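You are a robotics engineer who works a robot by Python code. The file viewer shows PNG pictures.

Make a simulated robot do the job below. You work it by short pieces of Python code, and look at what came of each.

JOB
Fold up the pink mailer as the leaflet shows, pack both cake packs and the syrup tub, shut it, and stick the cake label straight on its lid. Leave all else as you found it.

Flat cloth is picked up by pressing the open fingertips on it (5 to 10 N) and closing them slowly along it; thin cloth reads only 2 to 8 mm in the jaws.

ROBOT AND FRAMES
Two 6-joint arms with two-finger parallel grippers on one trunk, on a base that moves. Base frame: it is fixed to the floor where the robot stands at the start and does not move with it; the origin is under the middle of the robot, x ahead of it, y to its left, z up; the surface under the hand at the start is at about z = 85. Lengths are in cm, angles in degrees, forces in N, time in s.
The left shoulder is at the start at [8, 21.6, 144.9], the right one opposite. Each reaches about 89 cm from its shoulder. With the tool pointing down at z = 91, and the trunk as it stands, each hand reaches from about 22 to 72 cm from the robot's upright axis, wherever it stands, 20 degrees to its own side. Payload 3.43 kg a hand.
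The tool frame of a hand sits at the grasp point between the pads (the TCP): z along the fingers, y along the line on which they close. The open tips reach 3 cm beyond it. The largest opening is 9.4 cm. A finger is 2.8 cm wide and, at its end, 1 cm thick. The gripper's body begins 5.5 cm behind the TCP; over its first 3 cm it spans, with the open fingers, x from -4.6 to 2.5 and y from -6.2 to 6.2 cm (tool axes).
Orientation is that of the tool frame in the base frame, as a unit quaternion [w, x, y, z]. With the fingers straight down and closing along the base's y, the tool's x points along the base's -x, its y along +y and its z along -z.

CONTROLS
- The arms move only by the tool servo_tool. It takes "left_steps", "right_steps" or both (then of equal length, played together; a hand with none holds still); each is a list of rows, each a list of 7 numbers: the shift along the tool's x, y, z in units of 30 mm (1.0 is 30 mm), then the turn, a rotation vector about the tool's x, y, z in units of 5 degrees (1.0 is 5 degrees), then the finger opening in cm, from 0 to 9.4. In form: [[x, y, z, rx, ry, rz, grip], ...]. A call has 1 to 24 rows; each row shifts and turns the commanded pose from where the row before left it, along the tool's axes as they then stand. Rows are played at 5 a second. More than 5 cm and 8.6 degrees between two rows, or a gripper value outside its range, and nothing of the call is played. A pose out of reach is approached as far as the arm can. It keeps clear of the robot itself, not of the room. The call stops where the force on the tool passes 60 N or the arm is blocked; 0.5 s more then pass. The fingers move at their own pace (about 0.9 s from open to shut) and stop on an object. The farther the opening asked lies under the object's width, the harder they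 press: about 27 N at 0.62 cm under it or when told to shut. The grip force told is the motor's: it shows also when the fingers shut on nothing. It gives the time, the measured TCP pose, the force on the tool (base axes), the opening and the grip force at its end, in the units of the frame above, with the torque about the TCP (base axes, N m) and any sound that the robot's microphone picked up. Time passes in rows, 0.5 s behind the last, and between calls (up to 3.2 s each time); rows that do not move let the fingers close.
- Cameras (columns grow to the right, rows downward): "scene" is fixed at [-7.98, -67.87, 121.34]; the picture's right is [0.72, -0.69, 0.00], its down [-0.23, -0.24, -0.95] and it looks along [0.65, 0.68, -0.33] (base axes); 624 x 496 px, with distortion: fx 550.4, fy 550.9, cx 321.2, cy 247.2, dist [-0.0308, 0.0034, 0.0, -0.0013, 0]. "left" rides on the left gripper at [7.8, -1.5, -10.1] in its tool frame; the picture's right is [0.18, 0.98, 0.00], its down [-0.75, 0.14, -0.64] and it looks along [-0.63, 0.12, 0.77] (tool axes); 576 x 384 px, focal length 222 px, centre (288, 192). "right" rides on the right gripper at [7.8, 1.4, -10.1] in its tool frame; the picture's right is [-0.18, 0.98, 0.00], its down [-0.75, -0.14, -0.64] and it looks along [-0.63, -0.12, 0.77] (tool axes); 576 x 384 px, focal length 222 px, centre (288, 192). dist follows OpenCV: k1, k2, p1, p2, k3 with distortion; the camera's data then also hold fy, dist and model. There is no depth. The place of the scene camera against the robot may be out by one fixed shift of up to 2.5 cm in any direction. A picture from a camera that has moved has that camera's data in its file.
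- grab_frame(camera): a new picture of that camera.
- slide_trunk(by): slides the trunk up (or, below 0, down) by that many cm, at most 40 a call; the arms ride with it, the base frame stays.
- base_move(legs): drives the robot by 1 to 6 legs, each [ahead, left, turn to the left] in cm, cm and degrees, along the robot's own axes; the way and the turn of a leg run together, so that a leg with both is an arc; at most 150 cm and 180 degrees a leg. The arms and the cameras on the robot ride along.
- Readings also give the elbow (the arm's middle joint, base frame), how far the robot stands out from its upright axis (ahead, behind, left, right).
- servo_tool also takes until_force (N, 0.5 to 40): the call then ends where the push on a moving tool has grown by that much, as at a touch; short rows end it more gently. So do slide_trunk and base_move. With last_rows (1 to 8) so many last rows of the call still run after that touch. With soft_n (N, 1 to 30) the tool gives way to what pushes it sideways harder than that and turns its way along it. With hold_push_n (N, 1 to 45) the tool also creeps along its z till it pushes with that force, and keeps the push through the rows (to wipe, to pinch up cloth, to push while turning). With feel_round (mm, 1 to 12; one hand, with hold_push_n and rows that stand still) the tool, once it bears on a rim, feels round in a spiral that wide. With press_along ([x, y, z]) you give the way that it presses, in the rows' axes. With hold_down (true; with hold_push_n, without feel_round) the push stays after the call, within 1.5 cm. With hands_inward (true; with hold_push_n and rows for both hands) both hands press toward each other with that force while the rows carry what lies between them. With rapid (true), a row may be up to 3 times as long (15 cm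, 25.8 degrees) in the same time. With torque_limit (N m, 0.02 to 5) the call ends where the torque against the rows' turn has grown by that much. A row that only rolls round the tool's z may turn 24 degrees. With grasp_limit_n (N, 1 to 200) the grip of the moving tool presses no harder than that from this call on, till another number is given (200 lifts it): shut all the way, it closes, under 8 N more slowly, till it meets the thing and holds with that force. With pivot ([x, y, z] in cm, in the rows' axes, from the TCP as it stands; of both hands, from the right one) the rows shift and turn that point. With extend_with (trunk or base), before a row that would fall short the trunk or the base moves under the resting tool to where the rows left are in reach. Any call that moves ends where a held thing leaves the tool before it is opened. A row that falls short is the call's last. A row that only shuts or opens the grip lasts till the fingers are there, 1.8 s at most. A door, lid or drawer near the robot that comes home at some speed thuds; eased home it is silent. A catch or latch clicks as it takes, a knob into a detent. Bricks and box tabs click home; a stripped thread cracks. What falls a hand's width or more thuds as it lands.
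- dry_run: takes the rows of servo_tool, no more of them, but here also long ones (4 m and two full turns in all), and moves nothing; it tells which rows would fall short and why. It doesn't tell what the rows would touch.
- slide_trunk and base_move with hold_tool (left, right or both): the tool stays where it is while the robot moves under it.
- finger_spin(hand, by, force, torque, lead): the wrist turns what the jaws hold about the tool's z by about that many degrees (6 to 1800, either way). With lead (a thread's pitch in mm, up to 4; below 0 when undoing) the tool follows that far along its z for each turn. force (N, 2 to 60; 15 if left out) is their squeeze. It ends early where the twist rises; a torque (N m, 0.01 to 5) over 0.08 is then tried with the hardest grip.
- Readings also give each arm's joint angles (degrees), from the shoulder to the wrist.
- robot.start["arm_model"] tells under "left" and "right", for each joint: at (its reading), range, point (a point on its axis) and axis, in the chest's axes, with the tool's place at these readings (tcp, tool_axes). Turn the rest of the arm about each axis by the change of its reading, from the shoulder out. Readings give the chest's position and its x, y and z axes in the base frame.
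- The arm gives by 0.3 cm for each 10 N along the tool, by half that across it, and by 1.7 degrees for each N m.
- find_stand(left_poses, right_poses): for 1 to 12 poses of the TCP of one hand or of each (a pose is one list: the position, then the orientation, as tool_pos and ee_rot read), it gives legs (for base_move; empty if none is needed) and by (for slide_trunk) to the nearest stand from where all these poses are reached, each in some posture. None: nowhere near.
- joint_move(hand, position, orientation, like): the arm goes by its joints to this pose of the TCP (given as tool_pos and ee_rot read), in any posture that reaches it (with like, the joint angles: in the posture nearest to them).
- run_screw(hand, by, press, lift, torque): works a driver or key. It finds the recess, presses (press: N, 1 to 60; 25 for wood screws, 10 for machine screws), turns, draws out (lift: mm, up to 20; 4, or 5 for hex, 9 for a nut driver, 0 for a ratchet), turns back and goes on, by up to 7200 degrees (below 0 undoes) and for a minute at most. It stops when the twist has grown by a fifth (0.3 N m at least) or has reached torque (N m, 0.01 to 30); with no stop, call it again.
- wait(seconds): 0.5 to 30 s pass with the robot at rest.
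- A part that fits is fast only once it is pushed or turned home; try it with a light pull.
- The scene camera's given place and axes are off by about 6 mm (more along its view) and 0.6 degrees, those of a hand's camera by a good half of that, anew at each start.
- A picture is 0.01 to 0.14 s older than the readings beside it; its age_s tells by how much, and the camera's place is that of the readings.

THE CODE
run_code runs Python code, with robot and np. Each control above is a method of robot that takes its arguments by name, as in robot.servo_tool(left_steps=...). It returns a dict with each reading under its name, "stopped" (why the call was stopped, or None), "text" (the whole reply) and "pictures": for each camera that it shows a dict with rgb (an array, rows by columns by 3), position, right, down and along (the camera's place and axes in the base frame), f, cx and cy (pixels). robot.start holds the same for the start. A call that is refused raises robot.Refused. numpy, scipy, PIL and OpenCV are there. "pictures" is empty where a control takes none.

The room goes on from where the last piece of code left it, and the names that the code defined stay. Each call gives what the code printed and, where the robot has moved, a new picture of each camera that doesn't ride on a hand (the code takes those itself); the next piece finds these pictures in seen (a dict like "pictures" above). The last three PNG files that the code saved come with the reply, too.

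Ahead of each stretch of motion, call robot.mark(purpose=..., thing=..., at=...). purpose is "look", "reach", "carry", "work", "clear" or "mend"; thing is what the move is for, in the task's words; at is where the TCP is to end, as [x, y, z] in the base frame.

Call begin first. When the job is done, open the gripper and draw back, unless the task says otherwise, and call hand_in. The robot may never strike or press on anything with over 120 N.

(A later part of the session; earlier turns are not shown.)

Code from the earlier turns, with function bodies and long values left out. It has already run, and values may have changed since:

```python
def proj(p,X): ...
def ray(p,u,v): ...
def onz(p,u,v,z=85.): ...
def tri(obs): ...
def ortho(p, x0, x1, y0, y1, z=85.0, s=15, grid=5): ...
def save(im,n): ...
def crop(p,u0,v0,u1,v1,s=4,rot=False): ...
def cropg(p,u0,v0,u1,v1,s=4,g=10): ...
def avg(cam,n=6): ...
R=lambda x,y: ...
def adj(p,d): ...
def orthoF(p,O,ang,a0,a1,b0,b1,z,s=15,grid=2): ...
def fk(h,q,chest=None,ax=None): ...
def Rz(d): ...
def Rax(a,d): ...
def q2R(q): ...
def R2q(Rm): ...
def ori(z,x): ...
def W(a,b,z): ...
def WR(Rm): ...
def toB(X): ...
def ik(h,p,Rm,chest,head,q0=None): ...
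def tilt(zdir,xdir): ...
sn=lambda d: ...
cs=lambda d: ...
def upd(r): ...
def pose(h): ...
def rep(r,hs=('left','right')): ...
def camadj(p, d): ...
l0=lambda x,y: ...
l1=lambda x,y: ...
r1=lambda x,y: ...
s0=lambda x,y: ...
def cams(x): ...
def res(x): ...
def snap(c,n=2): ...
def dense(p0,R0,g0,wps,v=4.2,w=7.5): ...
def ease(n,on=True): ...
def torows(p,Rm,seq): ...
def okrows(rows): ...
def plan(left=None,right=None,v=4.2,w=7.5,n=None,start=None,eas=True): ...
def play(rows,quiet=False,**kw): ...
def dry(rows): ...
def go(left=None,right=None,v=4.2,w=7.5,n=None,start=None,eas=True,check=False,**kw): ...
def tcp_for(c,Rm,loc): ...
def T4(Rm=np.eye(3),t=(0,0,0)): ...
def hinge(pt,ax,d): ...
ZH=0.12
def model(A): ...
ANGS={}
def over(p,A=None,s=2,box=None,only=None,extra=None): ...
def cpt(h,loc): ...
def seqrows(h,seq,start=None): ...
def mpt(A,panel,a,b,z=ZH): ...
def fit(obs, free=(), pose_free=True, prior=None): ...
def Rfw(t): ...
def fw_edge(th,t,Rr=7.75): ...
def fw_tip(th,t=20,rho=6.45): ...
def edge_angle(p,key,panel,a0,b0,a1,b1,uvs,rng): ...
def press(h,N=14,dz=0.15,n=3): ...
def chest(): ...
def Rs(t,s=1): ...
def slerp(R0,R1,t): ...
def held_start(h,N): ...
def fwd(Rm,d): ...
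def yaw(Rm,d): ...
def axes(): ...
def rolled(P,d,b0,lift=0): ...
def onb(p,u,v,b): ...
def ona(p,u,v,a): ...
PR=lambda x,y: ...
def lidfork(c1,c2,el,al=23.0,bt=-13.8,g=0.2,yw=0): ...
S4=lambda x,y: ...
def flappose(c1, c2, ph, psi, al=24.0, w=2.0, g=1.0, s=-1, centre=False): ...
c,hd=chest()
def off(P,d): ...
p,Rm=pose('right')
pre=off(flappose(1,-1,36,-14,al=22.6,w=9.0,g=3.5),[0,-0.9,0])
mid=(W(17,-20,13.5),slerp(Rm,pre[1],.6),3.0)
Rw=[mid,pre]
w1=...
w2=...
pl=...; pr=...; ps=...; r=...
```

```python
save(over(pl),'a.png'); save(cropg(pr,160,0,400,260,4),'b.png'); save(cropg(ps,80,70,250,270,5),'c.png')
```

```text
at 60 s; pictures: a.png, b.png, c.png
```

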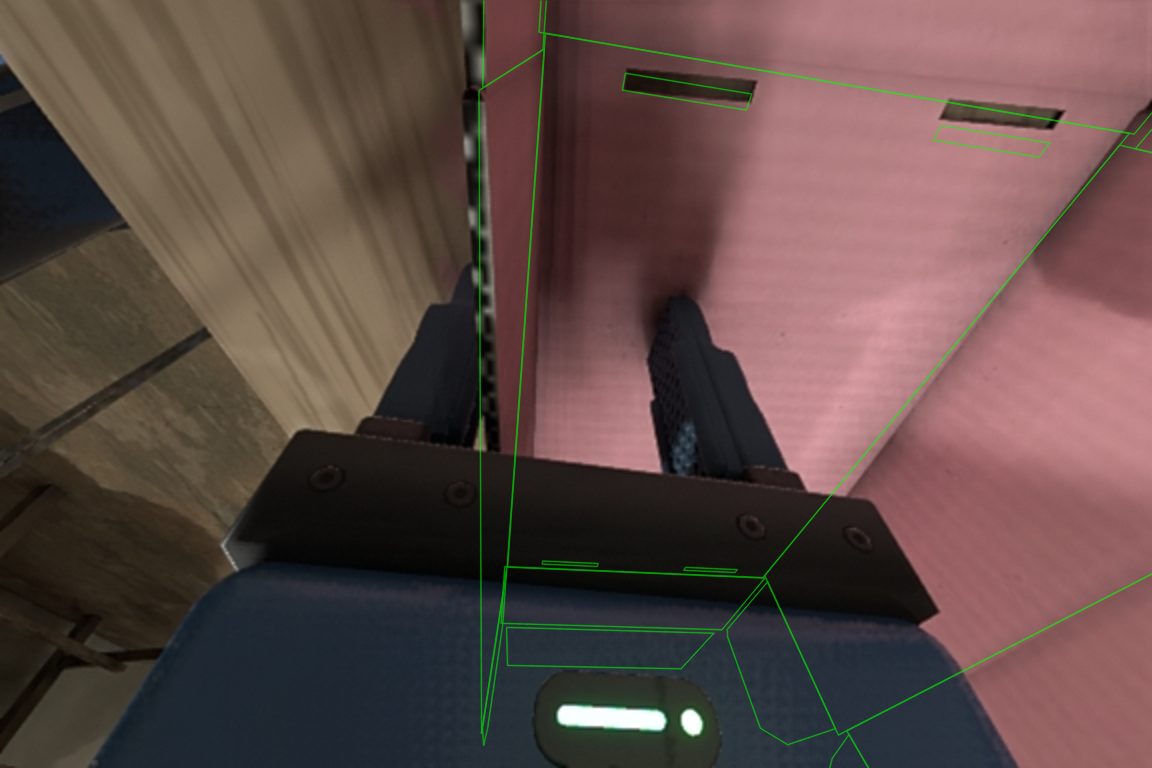

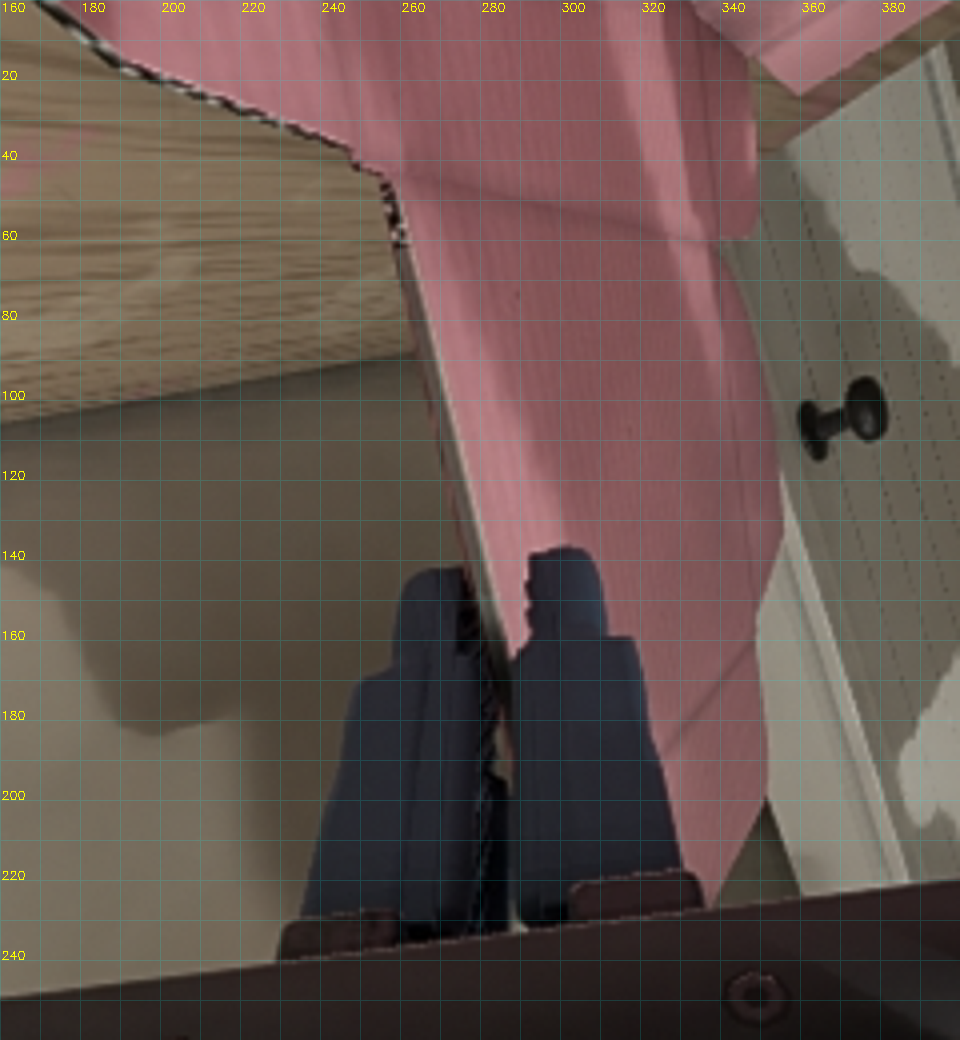

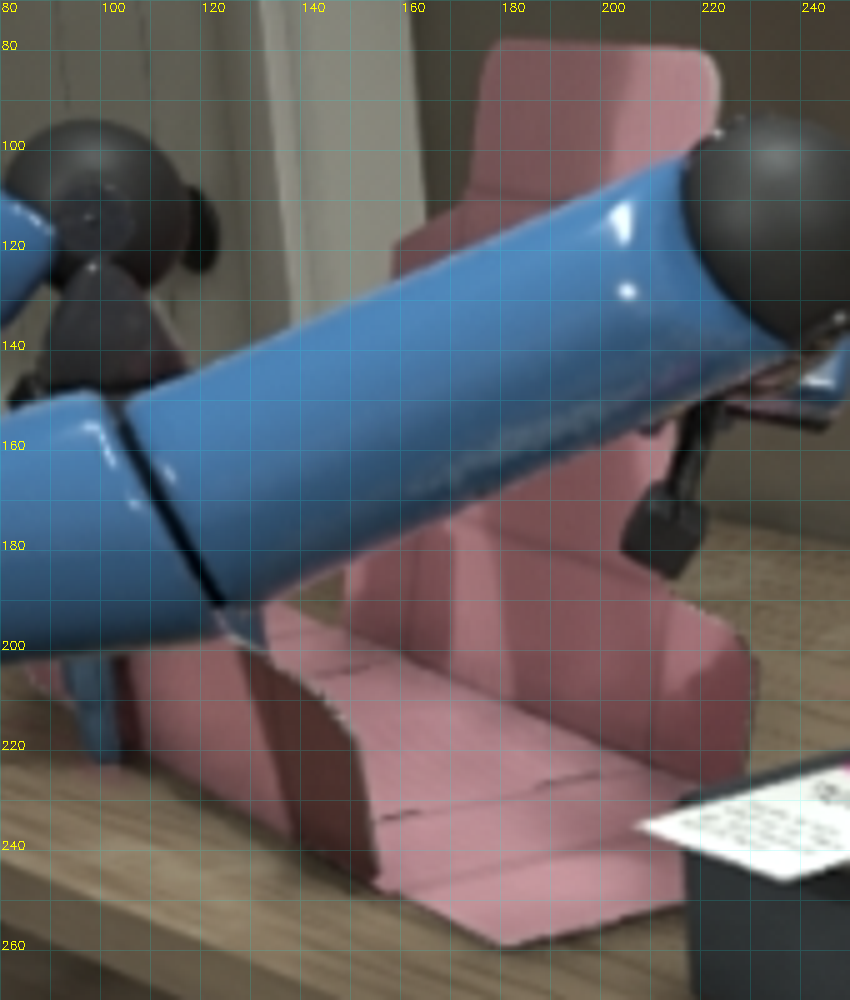

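```python
Q=lambda x,y:(160+x/4,y/4); S5=lambda x,y:(80+x/5,70+y/5)
fit([(pl,'base',-5.9,11.68,625/2,79/2),(pl,'base',-2.65,11.68,755/2,91/2),(pl,'base',2.65,11.68,944/2,109/2),(pl,'base',5.9,11.68,1059/2,120/2),
(pr,'l',15.95,-11.28,*Q(390,178)),(pr,'l',15.95,11.28,*Q(715,244)),(pr,'l',31.3,11.28,*Q(757,645)),(pr,'lfL',28.2,18.05,*Q(785,535)),(pr,'iL',7.32,28.3,*Q(797,96)),(pr,'beR',15.25,-17,*Q(122,66)),
(ps,'iR',-7.32,-28.3,*S5(508,946)),(ps,'t',38.6,9.6,*S5(502,40)),(ps,'t',38.6,-9.6,*S5(700,49)),(ps,'f',-15.75,-12.06,*S5(240,645)),(ps,'base',-7.9,-12.2,*S5(295,838)),(ps,'l',31.3,11.28,*S5(467,192))],['b','l','t','f'])
p,Rm=pose('right')
for ph in [15,20,25,30]:
    A=dict(ANGS,lfR=ph); T=model(A)['lfR'][0]; Ti=np.linalg.inv(T)
    print(ph,[ (Ti@np.r_[toB(p+Rm@np.array(l_)),1])[:3].round(2) for l_ in ([1.4,-.45,3],[-1.4,-.45,3],[1.4,-.45,-1],[-1.4,-.45,-1])])
save(over(pr),'b.png'); save(over(ps,s=4,box=(40,40,360,290)),'c.png')
```

```text
O [47.3 44.1 85. ] ang -3.71 {'b': np.float64(79.2), 'l': np.float64(-1.4), 't': np.float64(1.6), 'f': np.float64(78.2)} res [-1.1  0.1 -2.1  0.   2.4  0.2  2.5  0.  -0.7  0.   0.6  1.7  0.2 -2.1
 -0.5  0.4 -0.2 -2.3 -0.1 -1.4 -1.1  1.2 -0.9 -1.6  1.4 -0.6  0.6  4.1
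  1.9  1.5  0.1 -1. ]
15 [array([ 22.34, -15.53,   1.26]), array([ 24.99, -14.66,   1.06]), array([ 23.61, -19.28,   1.82]), array([ 26.26, -18.41,   1.62])]
20 [array([ 22.34, -15.61,   0.89]), array([ 24.99, -14.73,   0.76]), array([ 23.61, -19.4 ,   1.12]), array([ 26.26, -18.51,   0.99])]
25 [array([ 22.34, -15.66,   0.51]), array([ 24.99, -14.77,   0.46]), array([ 23.61, -19.45,   0.41]), array([ 26.26, -18.56,   0.36])]
30 [array([ 22.34, -15.68,   0.12]), array([ 24.99, -14.79,   0.15]), array([ 23.61, -19.45,  -0.31]), array([ 26.26, -18.55,  -0.28])]
at 60 s; pictures: b.png, c.png
```

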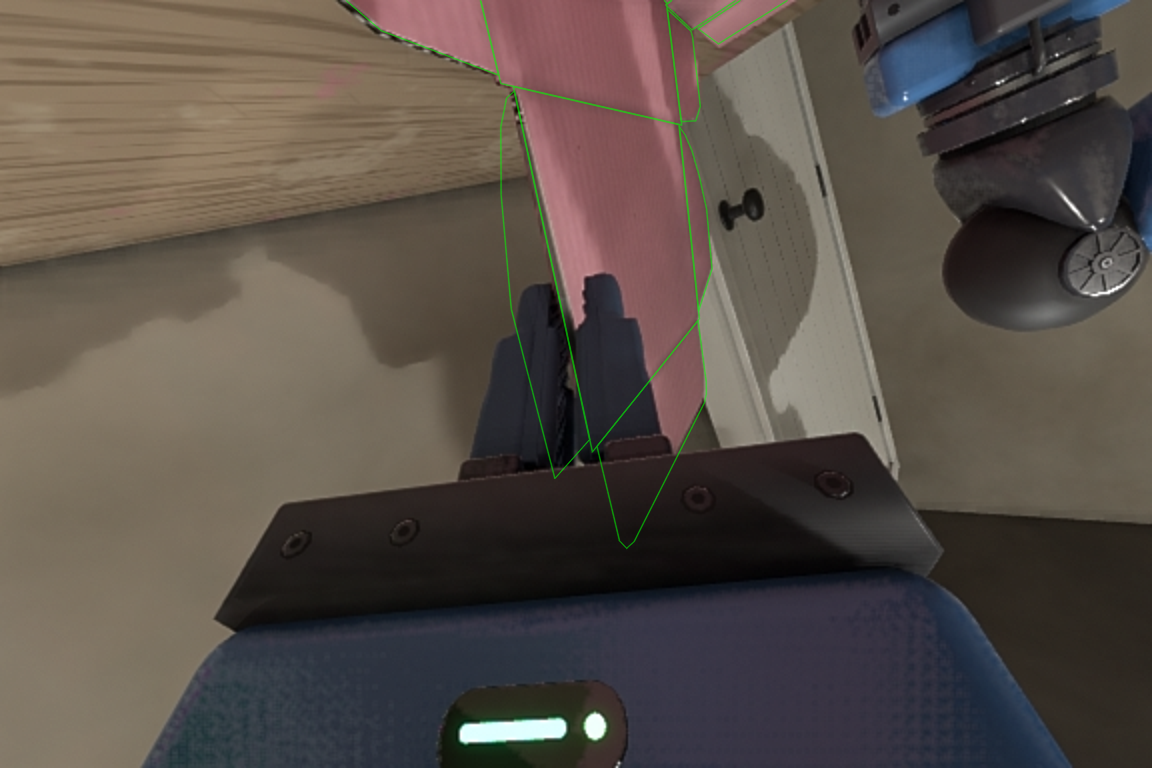

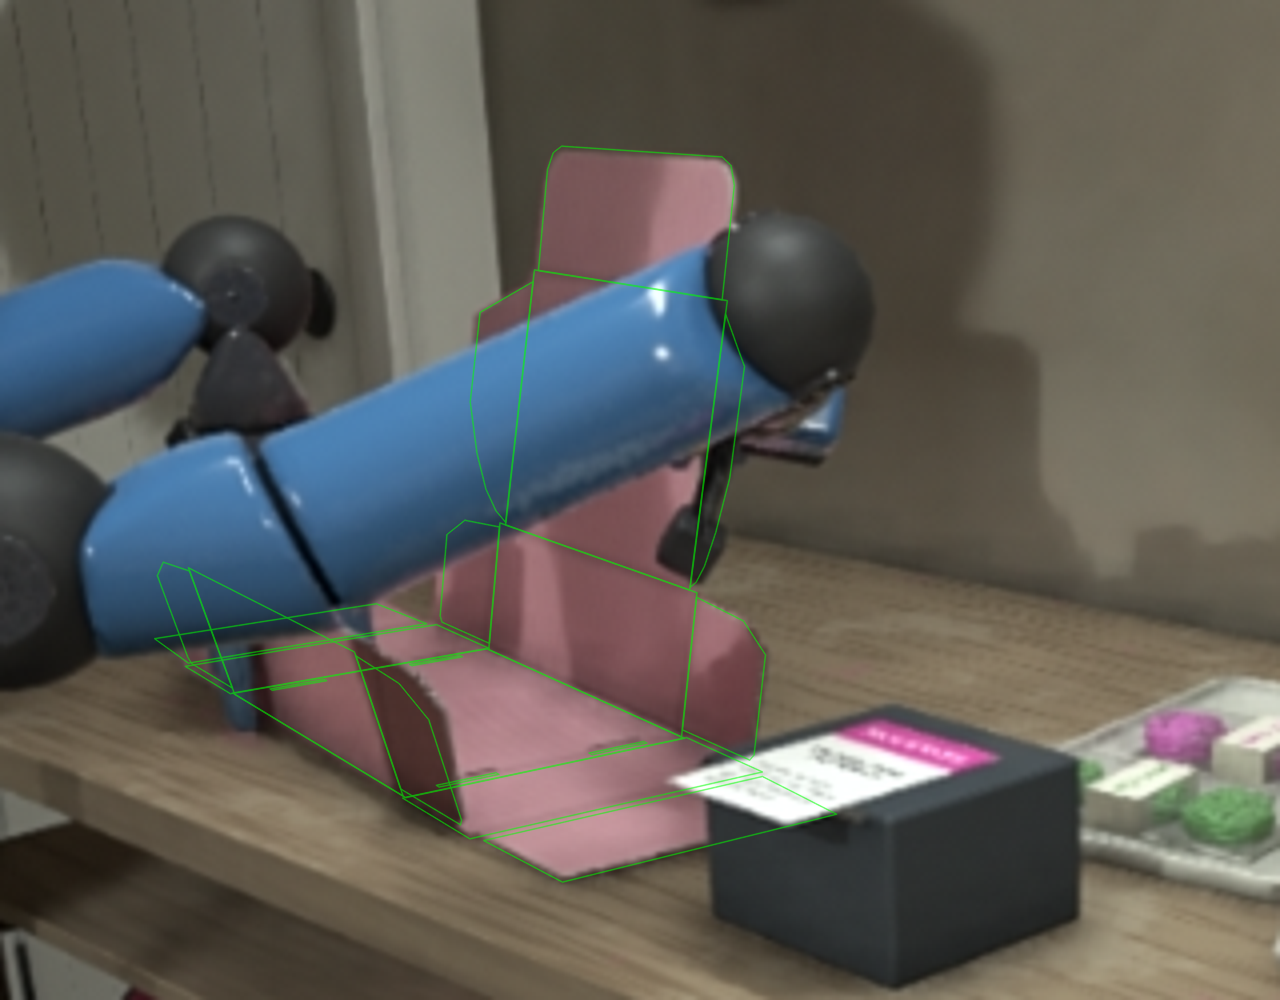

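```python
ANGS.update(lfR=31,t=0)
print(edge_angle(pl,'f','f',-15.75,-12,-15.75,12,[(476/2,150/2),(490/2,400/2)],np.arange(50,100,.5)))
c,hd=chest(); print(c,hd)
FP=lambda c1,lam,ph: flappose(c1,lam-c1,ph,19,al=23.67,w=3.9,g=0,centre=True)
for a in [(79.2,77.8,31),(100,76,22),(120,73,14),(136,70,10),(136,70,5),(136,75,5),(136,80,0),(100,76,5),(100,80,2),(100,85,0)]:
    p_,R_,g=FP(*a); q,e,pp=ik('right',p_,R_,c,hd); print(a,p_.round(1),q.round(0),round(e,2),'wrist',pp[5].round(0),'cam',(p_+R_@[7.8,1.4,-10.1]).round(0))
print(pose('right')[0],w2[-1][0],toB(pose('left')[0]))
```

```text
(np.float64(87.0), np.float64(1.66))
[ -5.29  45.81 135.96] 6.995680723178972
(79.2, 77.8, 31) [ 54.   26.6 102.3] [ 28.  13.   0. 101.  63. -92. -53.] 0.0 wrist [ 45.  11. 111.] cam [ 45.  17. 100.]
(100, 76, 22) [ 52.3  26.2 102.1] [  29.   15.    0.   97.   68. -100.  -56.] 0.0 wrist [ 46.   9. 110.] cam [ 45.  16. 100.]
(120, 73, 14) [ 51.1  26.  100.9] [  30.   17.    0.   90.   72. -107.  -60.] 0.0 wrist [ 47.   7. 109.] cam [45. 15. 98.]
(136, 70, 10) [50.2 26.  99.3] [  30.   18.    0.   85.   72. -110.  -61.] 0.0 wrist [ 48.   7. 107.] cam [45. 15. 97.]
(136, 70, 5) [50.8 25.8 99.1] [  30.   22.    0.   79.   73. -113.  -65.] 0.0 wrist [ 50.   7. 106.] cam [46. 14. 96.]
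(136, 75, 5) [50.  25.9 99.3] [  30.   20.    0.   83.   74. -113.  -69.] 0.0 wrist [ 49.   7. 106.] cam [46. 14. 96.]
(136, 80, 0) [49.8 25.9 99.3] [  30.   21.    0.   80.   74. -115.  -76.] 0.0 wrist [ 50.   6. 106.] cam [47. 14. 96.]
(100, 76, 5) [ 54.2  25.6 101.6] [  29.   27.    0.   76.   74. -111.  -69.] 0.0 wrist [ 53.   6. 109.] cam [50. 14. 98.]
(100, 80, 2) [ 53.9  25.6 101.7] [  29.   27.    0.   75.   74. -112.  -74.] 0.0 wrist [ 53.   6. 108.] cam [51. 14. 98.]
(100, 85, 0) [ 53.4  25.6 101.7] [  29.   26.    0.   76.   74. -113.  -79.] 0.0 wrist [ 53.   6. 108.] cam [51. 14. 98.]
[ 53.98  26.51 102.26] [ 53.68895253  26.87671765 102.35107332] [-6.59028072  4.94385161  3.2       ]
at 60 s; pictures: none, as the robot has not moved
```

```python
st={'right':(w2[-1][0],w2[-1][1])}
P_=FP(79.2,77.8,31)
robot.mark(purpose='work',thing='fold up the back wall with the lid',at=list(FP(135,72,9)[0]))
r=play({'right':seqrows('right',[(P_[0],P_[1],0.4),(P_[0],P_[1],0)],start=st['right'])})
w3=[FP(86,79,20),FP(94,80,9),FP(102,80,1)]
r=go(right=w3,v=1.5,w=6,start={'right':P_[:2]})
F=np.linalg.norm(r['right_ft_force'])
if F<14 and not r['stopped']:
    w4=[FP(112,78,2),FP(124,75,5),FP(135,72,9)]
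    rows,_=plan(right=w4,v=1.0,w=5,start={'right':w3[-1][:2]}); rows['right']+=[[0,0,0,0,0,0,0]]*2
    r=play(rows); ANGS.update(b=135,l=-63,lfR=9)
else: ANGS.update(b=102,l=-22,lfR=1)
pr=snap('right'); pl=snap('left'); ps=snap('scene',3)
save(over(pl),'a.png');save(over(pr),'b.png'); save(over(ps,s=4,box=(40,40,360,290)),'c.png')
```

```text
t 64.9 stopped: None
  left W [40.99 49.45 88.18] B [-6.64  4.93  3.18] z [ 0.031 -0.001 -1.   ] x [0.112 0.994 0.003] F(B) [ 3.6  5.9 24.8] M [-0.04, -0.81, 0.27] w 5.48 g 1.6 q [ -32   16    0   93   -1 -107  -75]
  right W [ 54.27  26.69 102.18] B [  8.09 -16.92  17.18] z [ 0.405  0.81  -0.424] x [-0.362 -0.284 -0.888] F(B) [ 0.8 -0.4 -3. ] M [-0.07, 0.03, -0.07] w 0.66 g 12.5 q [ 28  13   0 101  63 -92 -53]
  > right joints allow a turn about the tool's z of: [220.0, -120.0]
t 66.7 stopped: None
  left W [41.05 49.41 88.16] B [-6.58  4.89  3.16] z [ 0.031 -0.001 -1.   ] x [0.113 0.994 0.003] F(B) [ 2.3  6.4 24.6] M [-0.1, -0.83, 0.23] w 5.51 g 1.4 q [ -32   16    0   93   -1 -107  -75]
  right W [ 54.17  25.37 101.9 ] B [  8.07 -18.25  16.9 ] z [-0.026  0.946 -0.322] x [-0.159 -0.322 -0.933] F(B) [ 3.3 -3.7  6. ] M [-0.03, -0.46, -0.3] w 0.7 g 13.6 q [  29   28    0   74   74 -112  -75]
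  > right joints allow a turn about the tool's z of: [240.0, -90.0]
t 68.4 stopped: None
  left W [41.03 49.41 88.16] B [-6.6   4.89  3.16] z [ 0.033  0.001 -0.999] x [0.113 0.994 0.004] F(B) [ 5.1  5.9 24.5] M [-0.05, -0.87, 0.22] w 5.53 g 2.6 q [ -32   16    0   93   -1 -107  -75]
  right W [50.16 25.67 99.9 ] B [  4.05 -18.21  14.9 ] z [ 0.036  0.937 -0.348] x [-0.326 -0.318 -0.89 ] F(B) [-0.  -5.5 10.7] M [0.2, -0.15, 0.06] w 0.69 g 12.6 q [  31   19    0   85   73 -111  -64]
  > right joints allow a turn about the tool's z of: [230.0, -100.0]
at 68 s; pictures: scene, a.png, b.png, c.png
```

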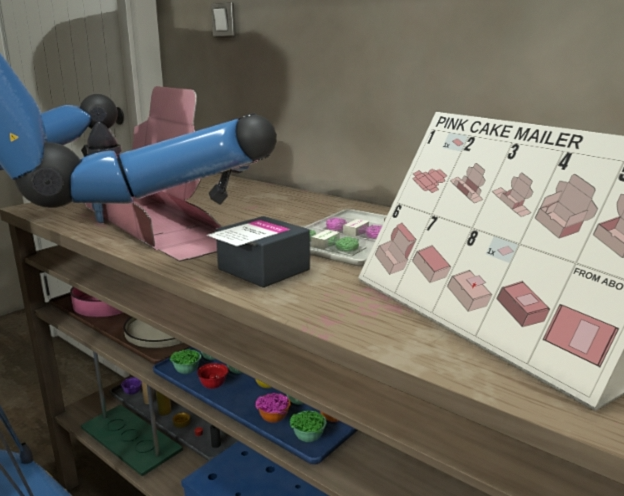

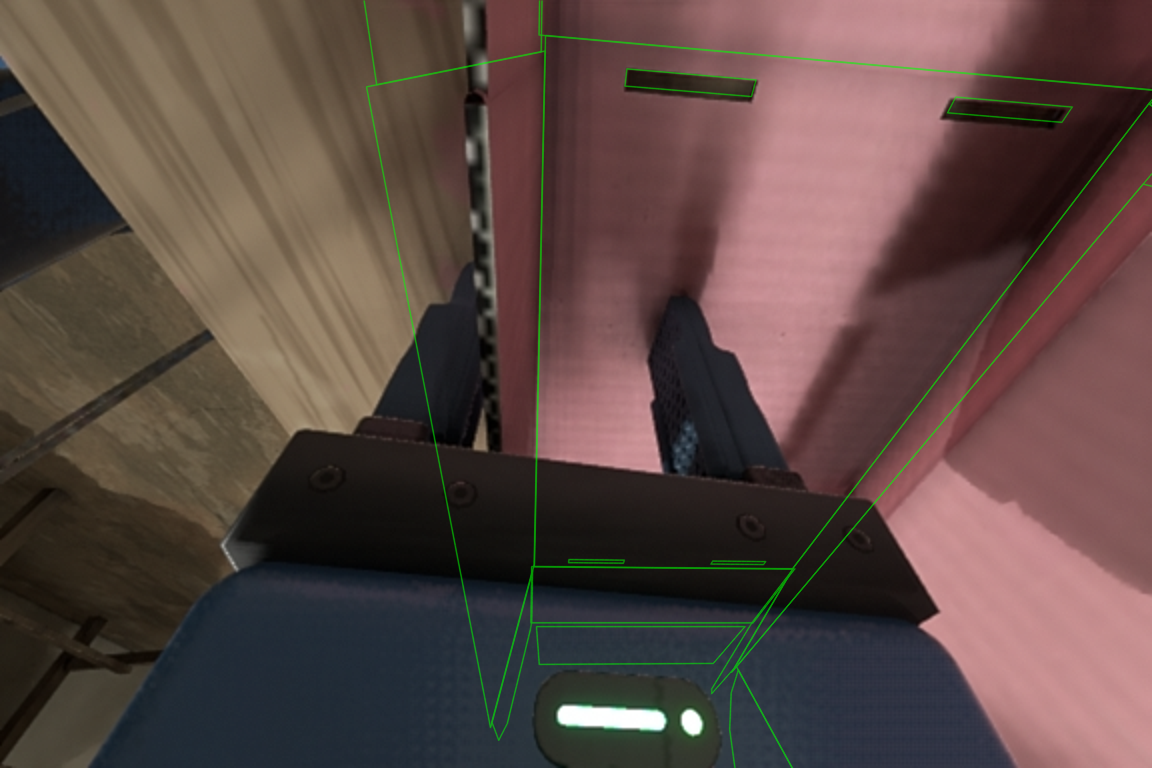

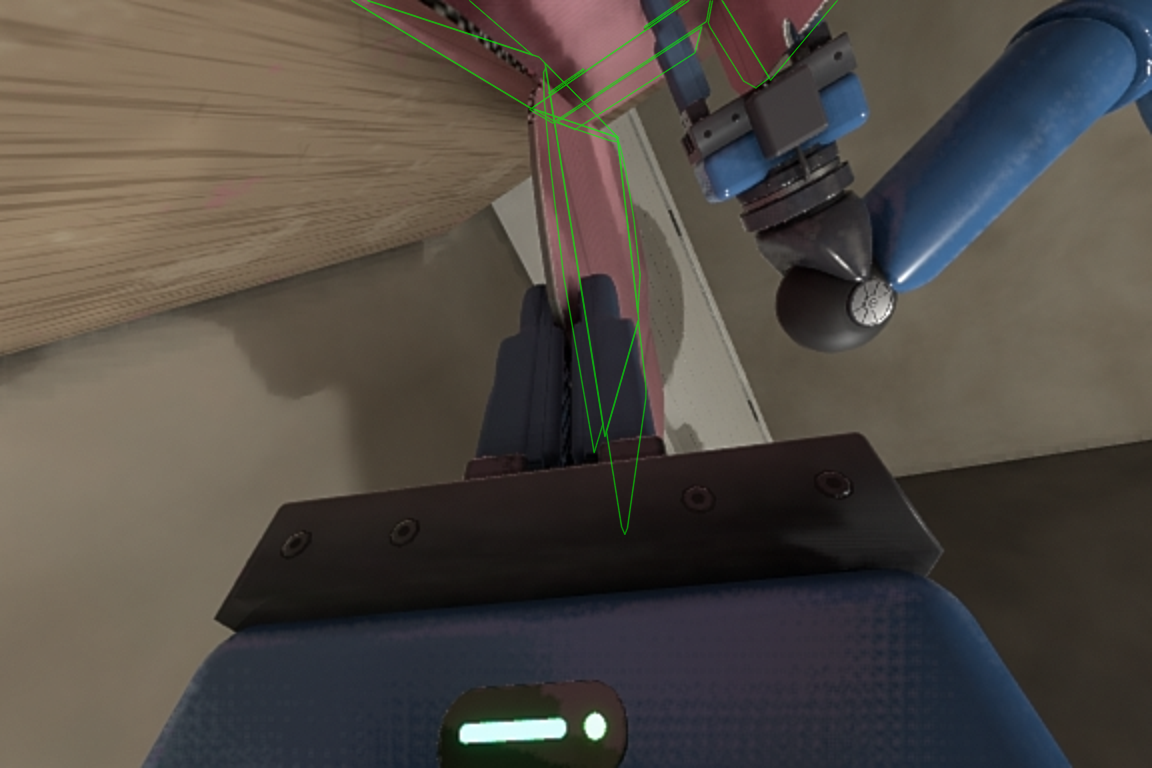

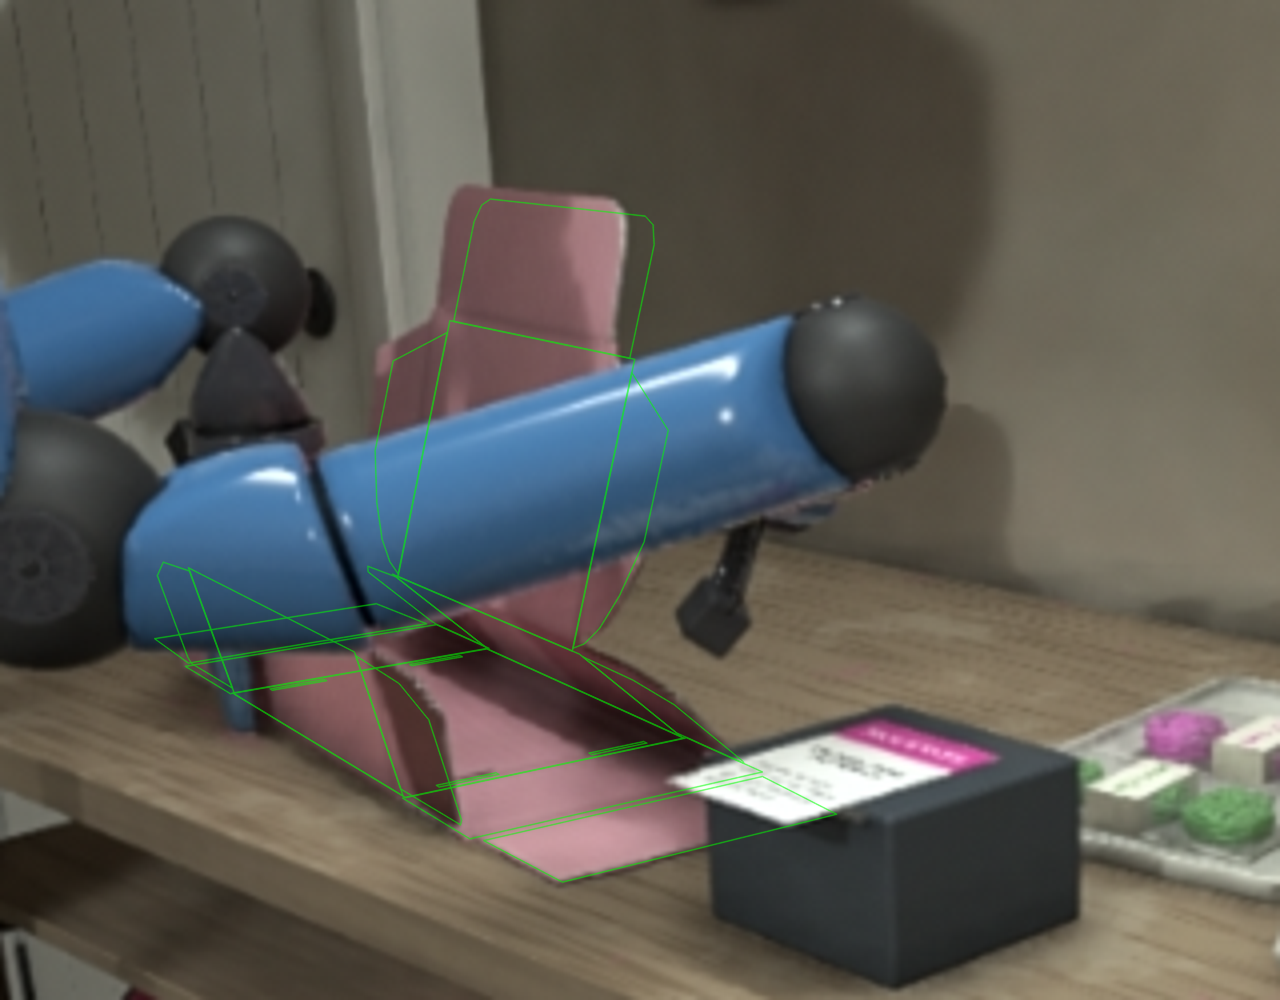

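```python
ANGS['f']=87
fit([(pr,'l',15.95,-11.28,539/2,84/2),(ps,'t',38.6,9.6,*S4(465,185)),(ps,'t',38.6,-9.6,*S4(612,198)),(ps,'l',31.3,11.28,*S4(436,308)),(ps,'lfL',28.2,18.05,*S4(377,346)),(ps,'l',15.95,-11.28,*S4(585,646)),(ps,'beR',15.25,-17,*S4(668,688))],['b','l','beR'],pose_free=False)
save(over(pl),'a.png');save(over(pr,s=4,box=(160,0,400,260)),'b.png'); save(over(ps,s=6,box=(80,70,280,270)),'c.png')
```

```text
O [47.3 44.1 85. ] ang -3.71 {'b': np.float64(130.7), 'l': np.float64(-53.4), 'beR': np.float64(4.2)} res [ 0.8  0.1 -1.5 -0.7  1.7  0.  -0.9 -0.   0.9  0.9 -1.5 -1.5 -8.4 -2.9]
at 68 s; pictures: a.png, b.png, c.png
```

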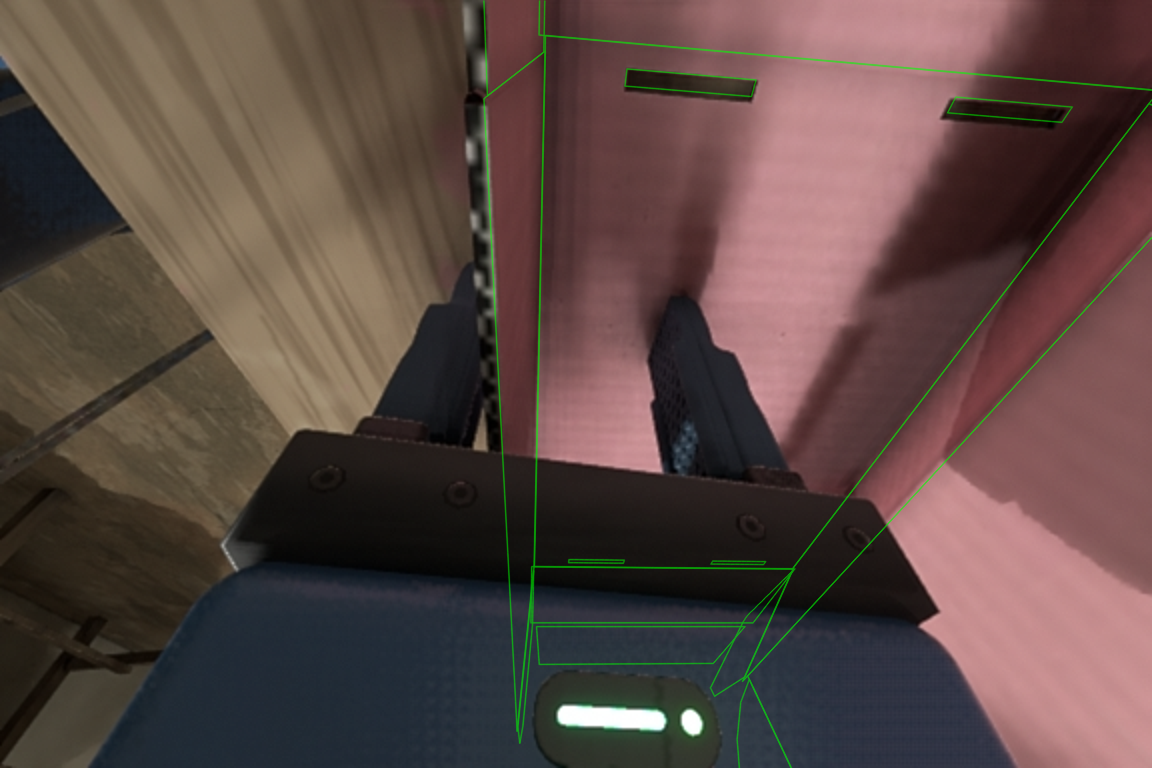

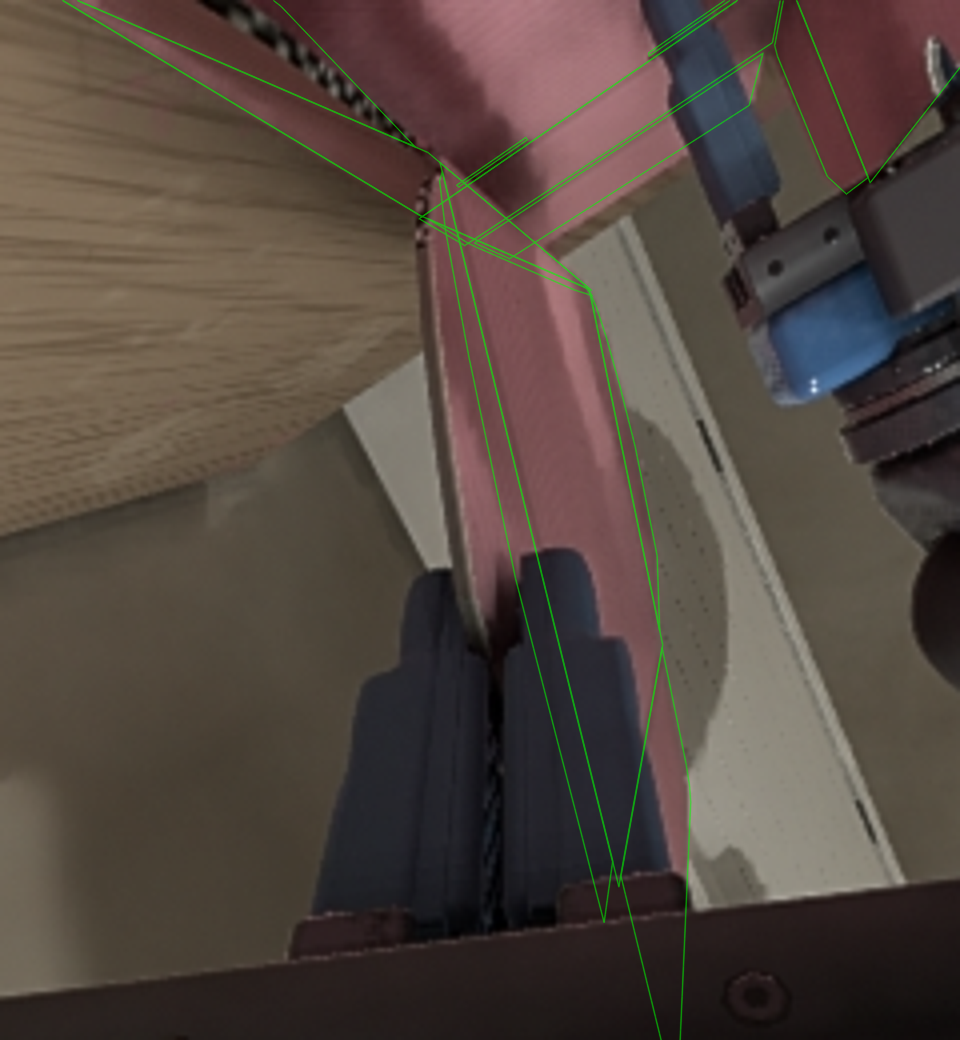

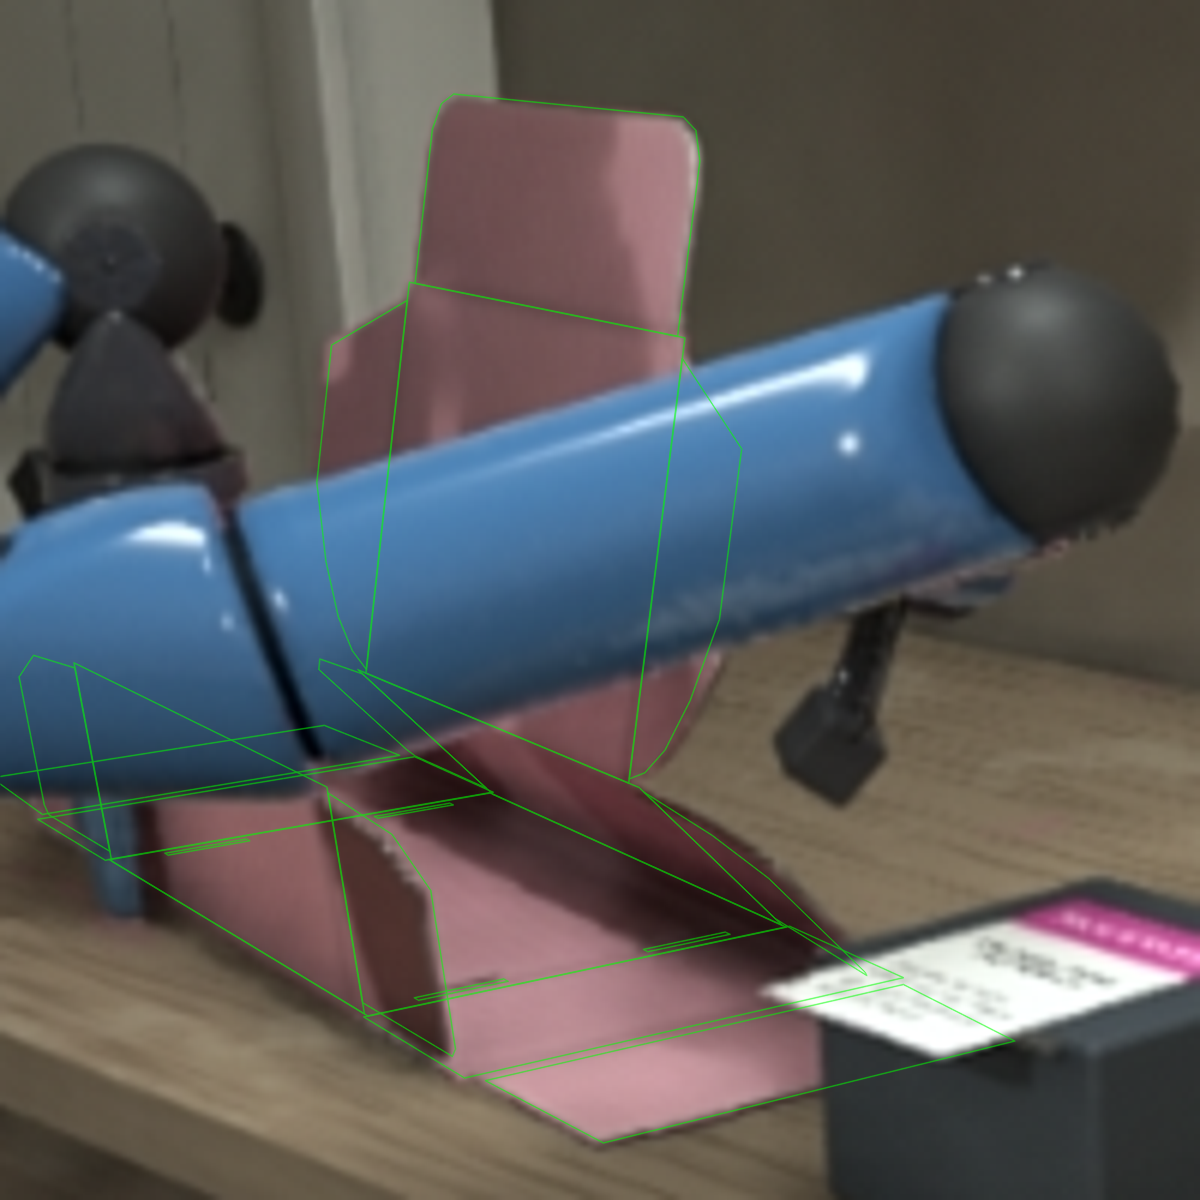

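```python
w5=[FP(140,69,9)]
rows,_=plan(right=w5,n=2,eas=False,start={'right':w4[-1][:2]}); rows['right']+=[[0,0,0,0,0,0,0]]*1
r=play(rows); pa=snap('left'); save(over(pa,dict(ANGS,b=135,l=-60)),'a.png')
w6=[FP(122,65,12),FP(104,62,17),FP(90,60,21)]
robot.mark(purpose='clear',thing='back wall and lid',at=list(w6[-1][0]))
rows,_=plan(right=w6,v=1.6,w=6,start={'right':w5[-1][:2]}); rows['right']+=[[0,0,0,0,0,0,4.5]]
r=play(rows); ANGS.update(b=88,l=-28,lfR=21,beR=0)
pr=snap('right'); pl=snap('left'); ps=snap('scene',3)
save(over(pr),'b.png'); save(np.vstack([over(ps,s=4,box=(40,60,328,290)),over(pl)]),'c.png')
```

```text
t 69.2 stopped: None
  left W [41.03 49.41 88.16] B [-6.6   4.89  3.16] z [ 0.033  0.001 -0.999] x [0.113 0.994 0.004] F(B) [ 4.1  6.9 22.8] M [-0.08, -0.81, 0.2] w 5.53 g 2.2 q [ -32   16    0   93   -1 -107  -75]
  right W [50.25 25.58 99.37] B [  4.15 -18.29  14.37] z [ 0.014  0.937 -0.349] x [-0.373 -0.319 -0.871] F(B) [-0.6 -5.6 10.4] M [0.21, -0.13, 0.06] w 0.69 g 12.6 q [  31   20    0   83   73 -112  -62]
  > right joints allow a turn about the tool's z of: [230.0, -110.0]
t 71.1 stopped: None
  left W [41.05 49.41 88.16] B [-6.58  4.89  3.16] z [ 0.031 -0.001 -1.   ] x [0.113 0.994 0.003] F(B) [ 2.5  4.9 24.7] M [-0.05, -0.79, 0.22] w 5.51 g 1.3 q [ -32   16    0   93   -1 -107  -75]
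  right W [ 56.62  26.14 102.03] B [ 10.47 -17.32  17.03] z [ 0.124  0.883 -0.453] x [-0.57  -0.31  -0.761] F(B) [-1.   0.1  0.4] M [-0.02, -0.01, 0.04] w 4.46 g 0.0 q [  27   26    0   82   66 -105  -46]
  > right joints allow a turn about the tool's z of: [210.0, -120.0]
at 71 s; pictures: scene, a.png, b.png, c.png
```

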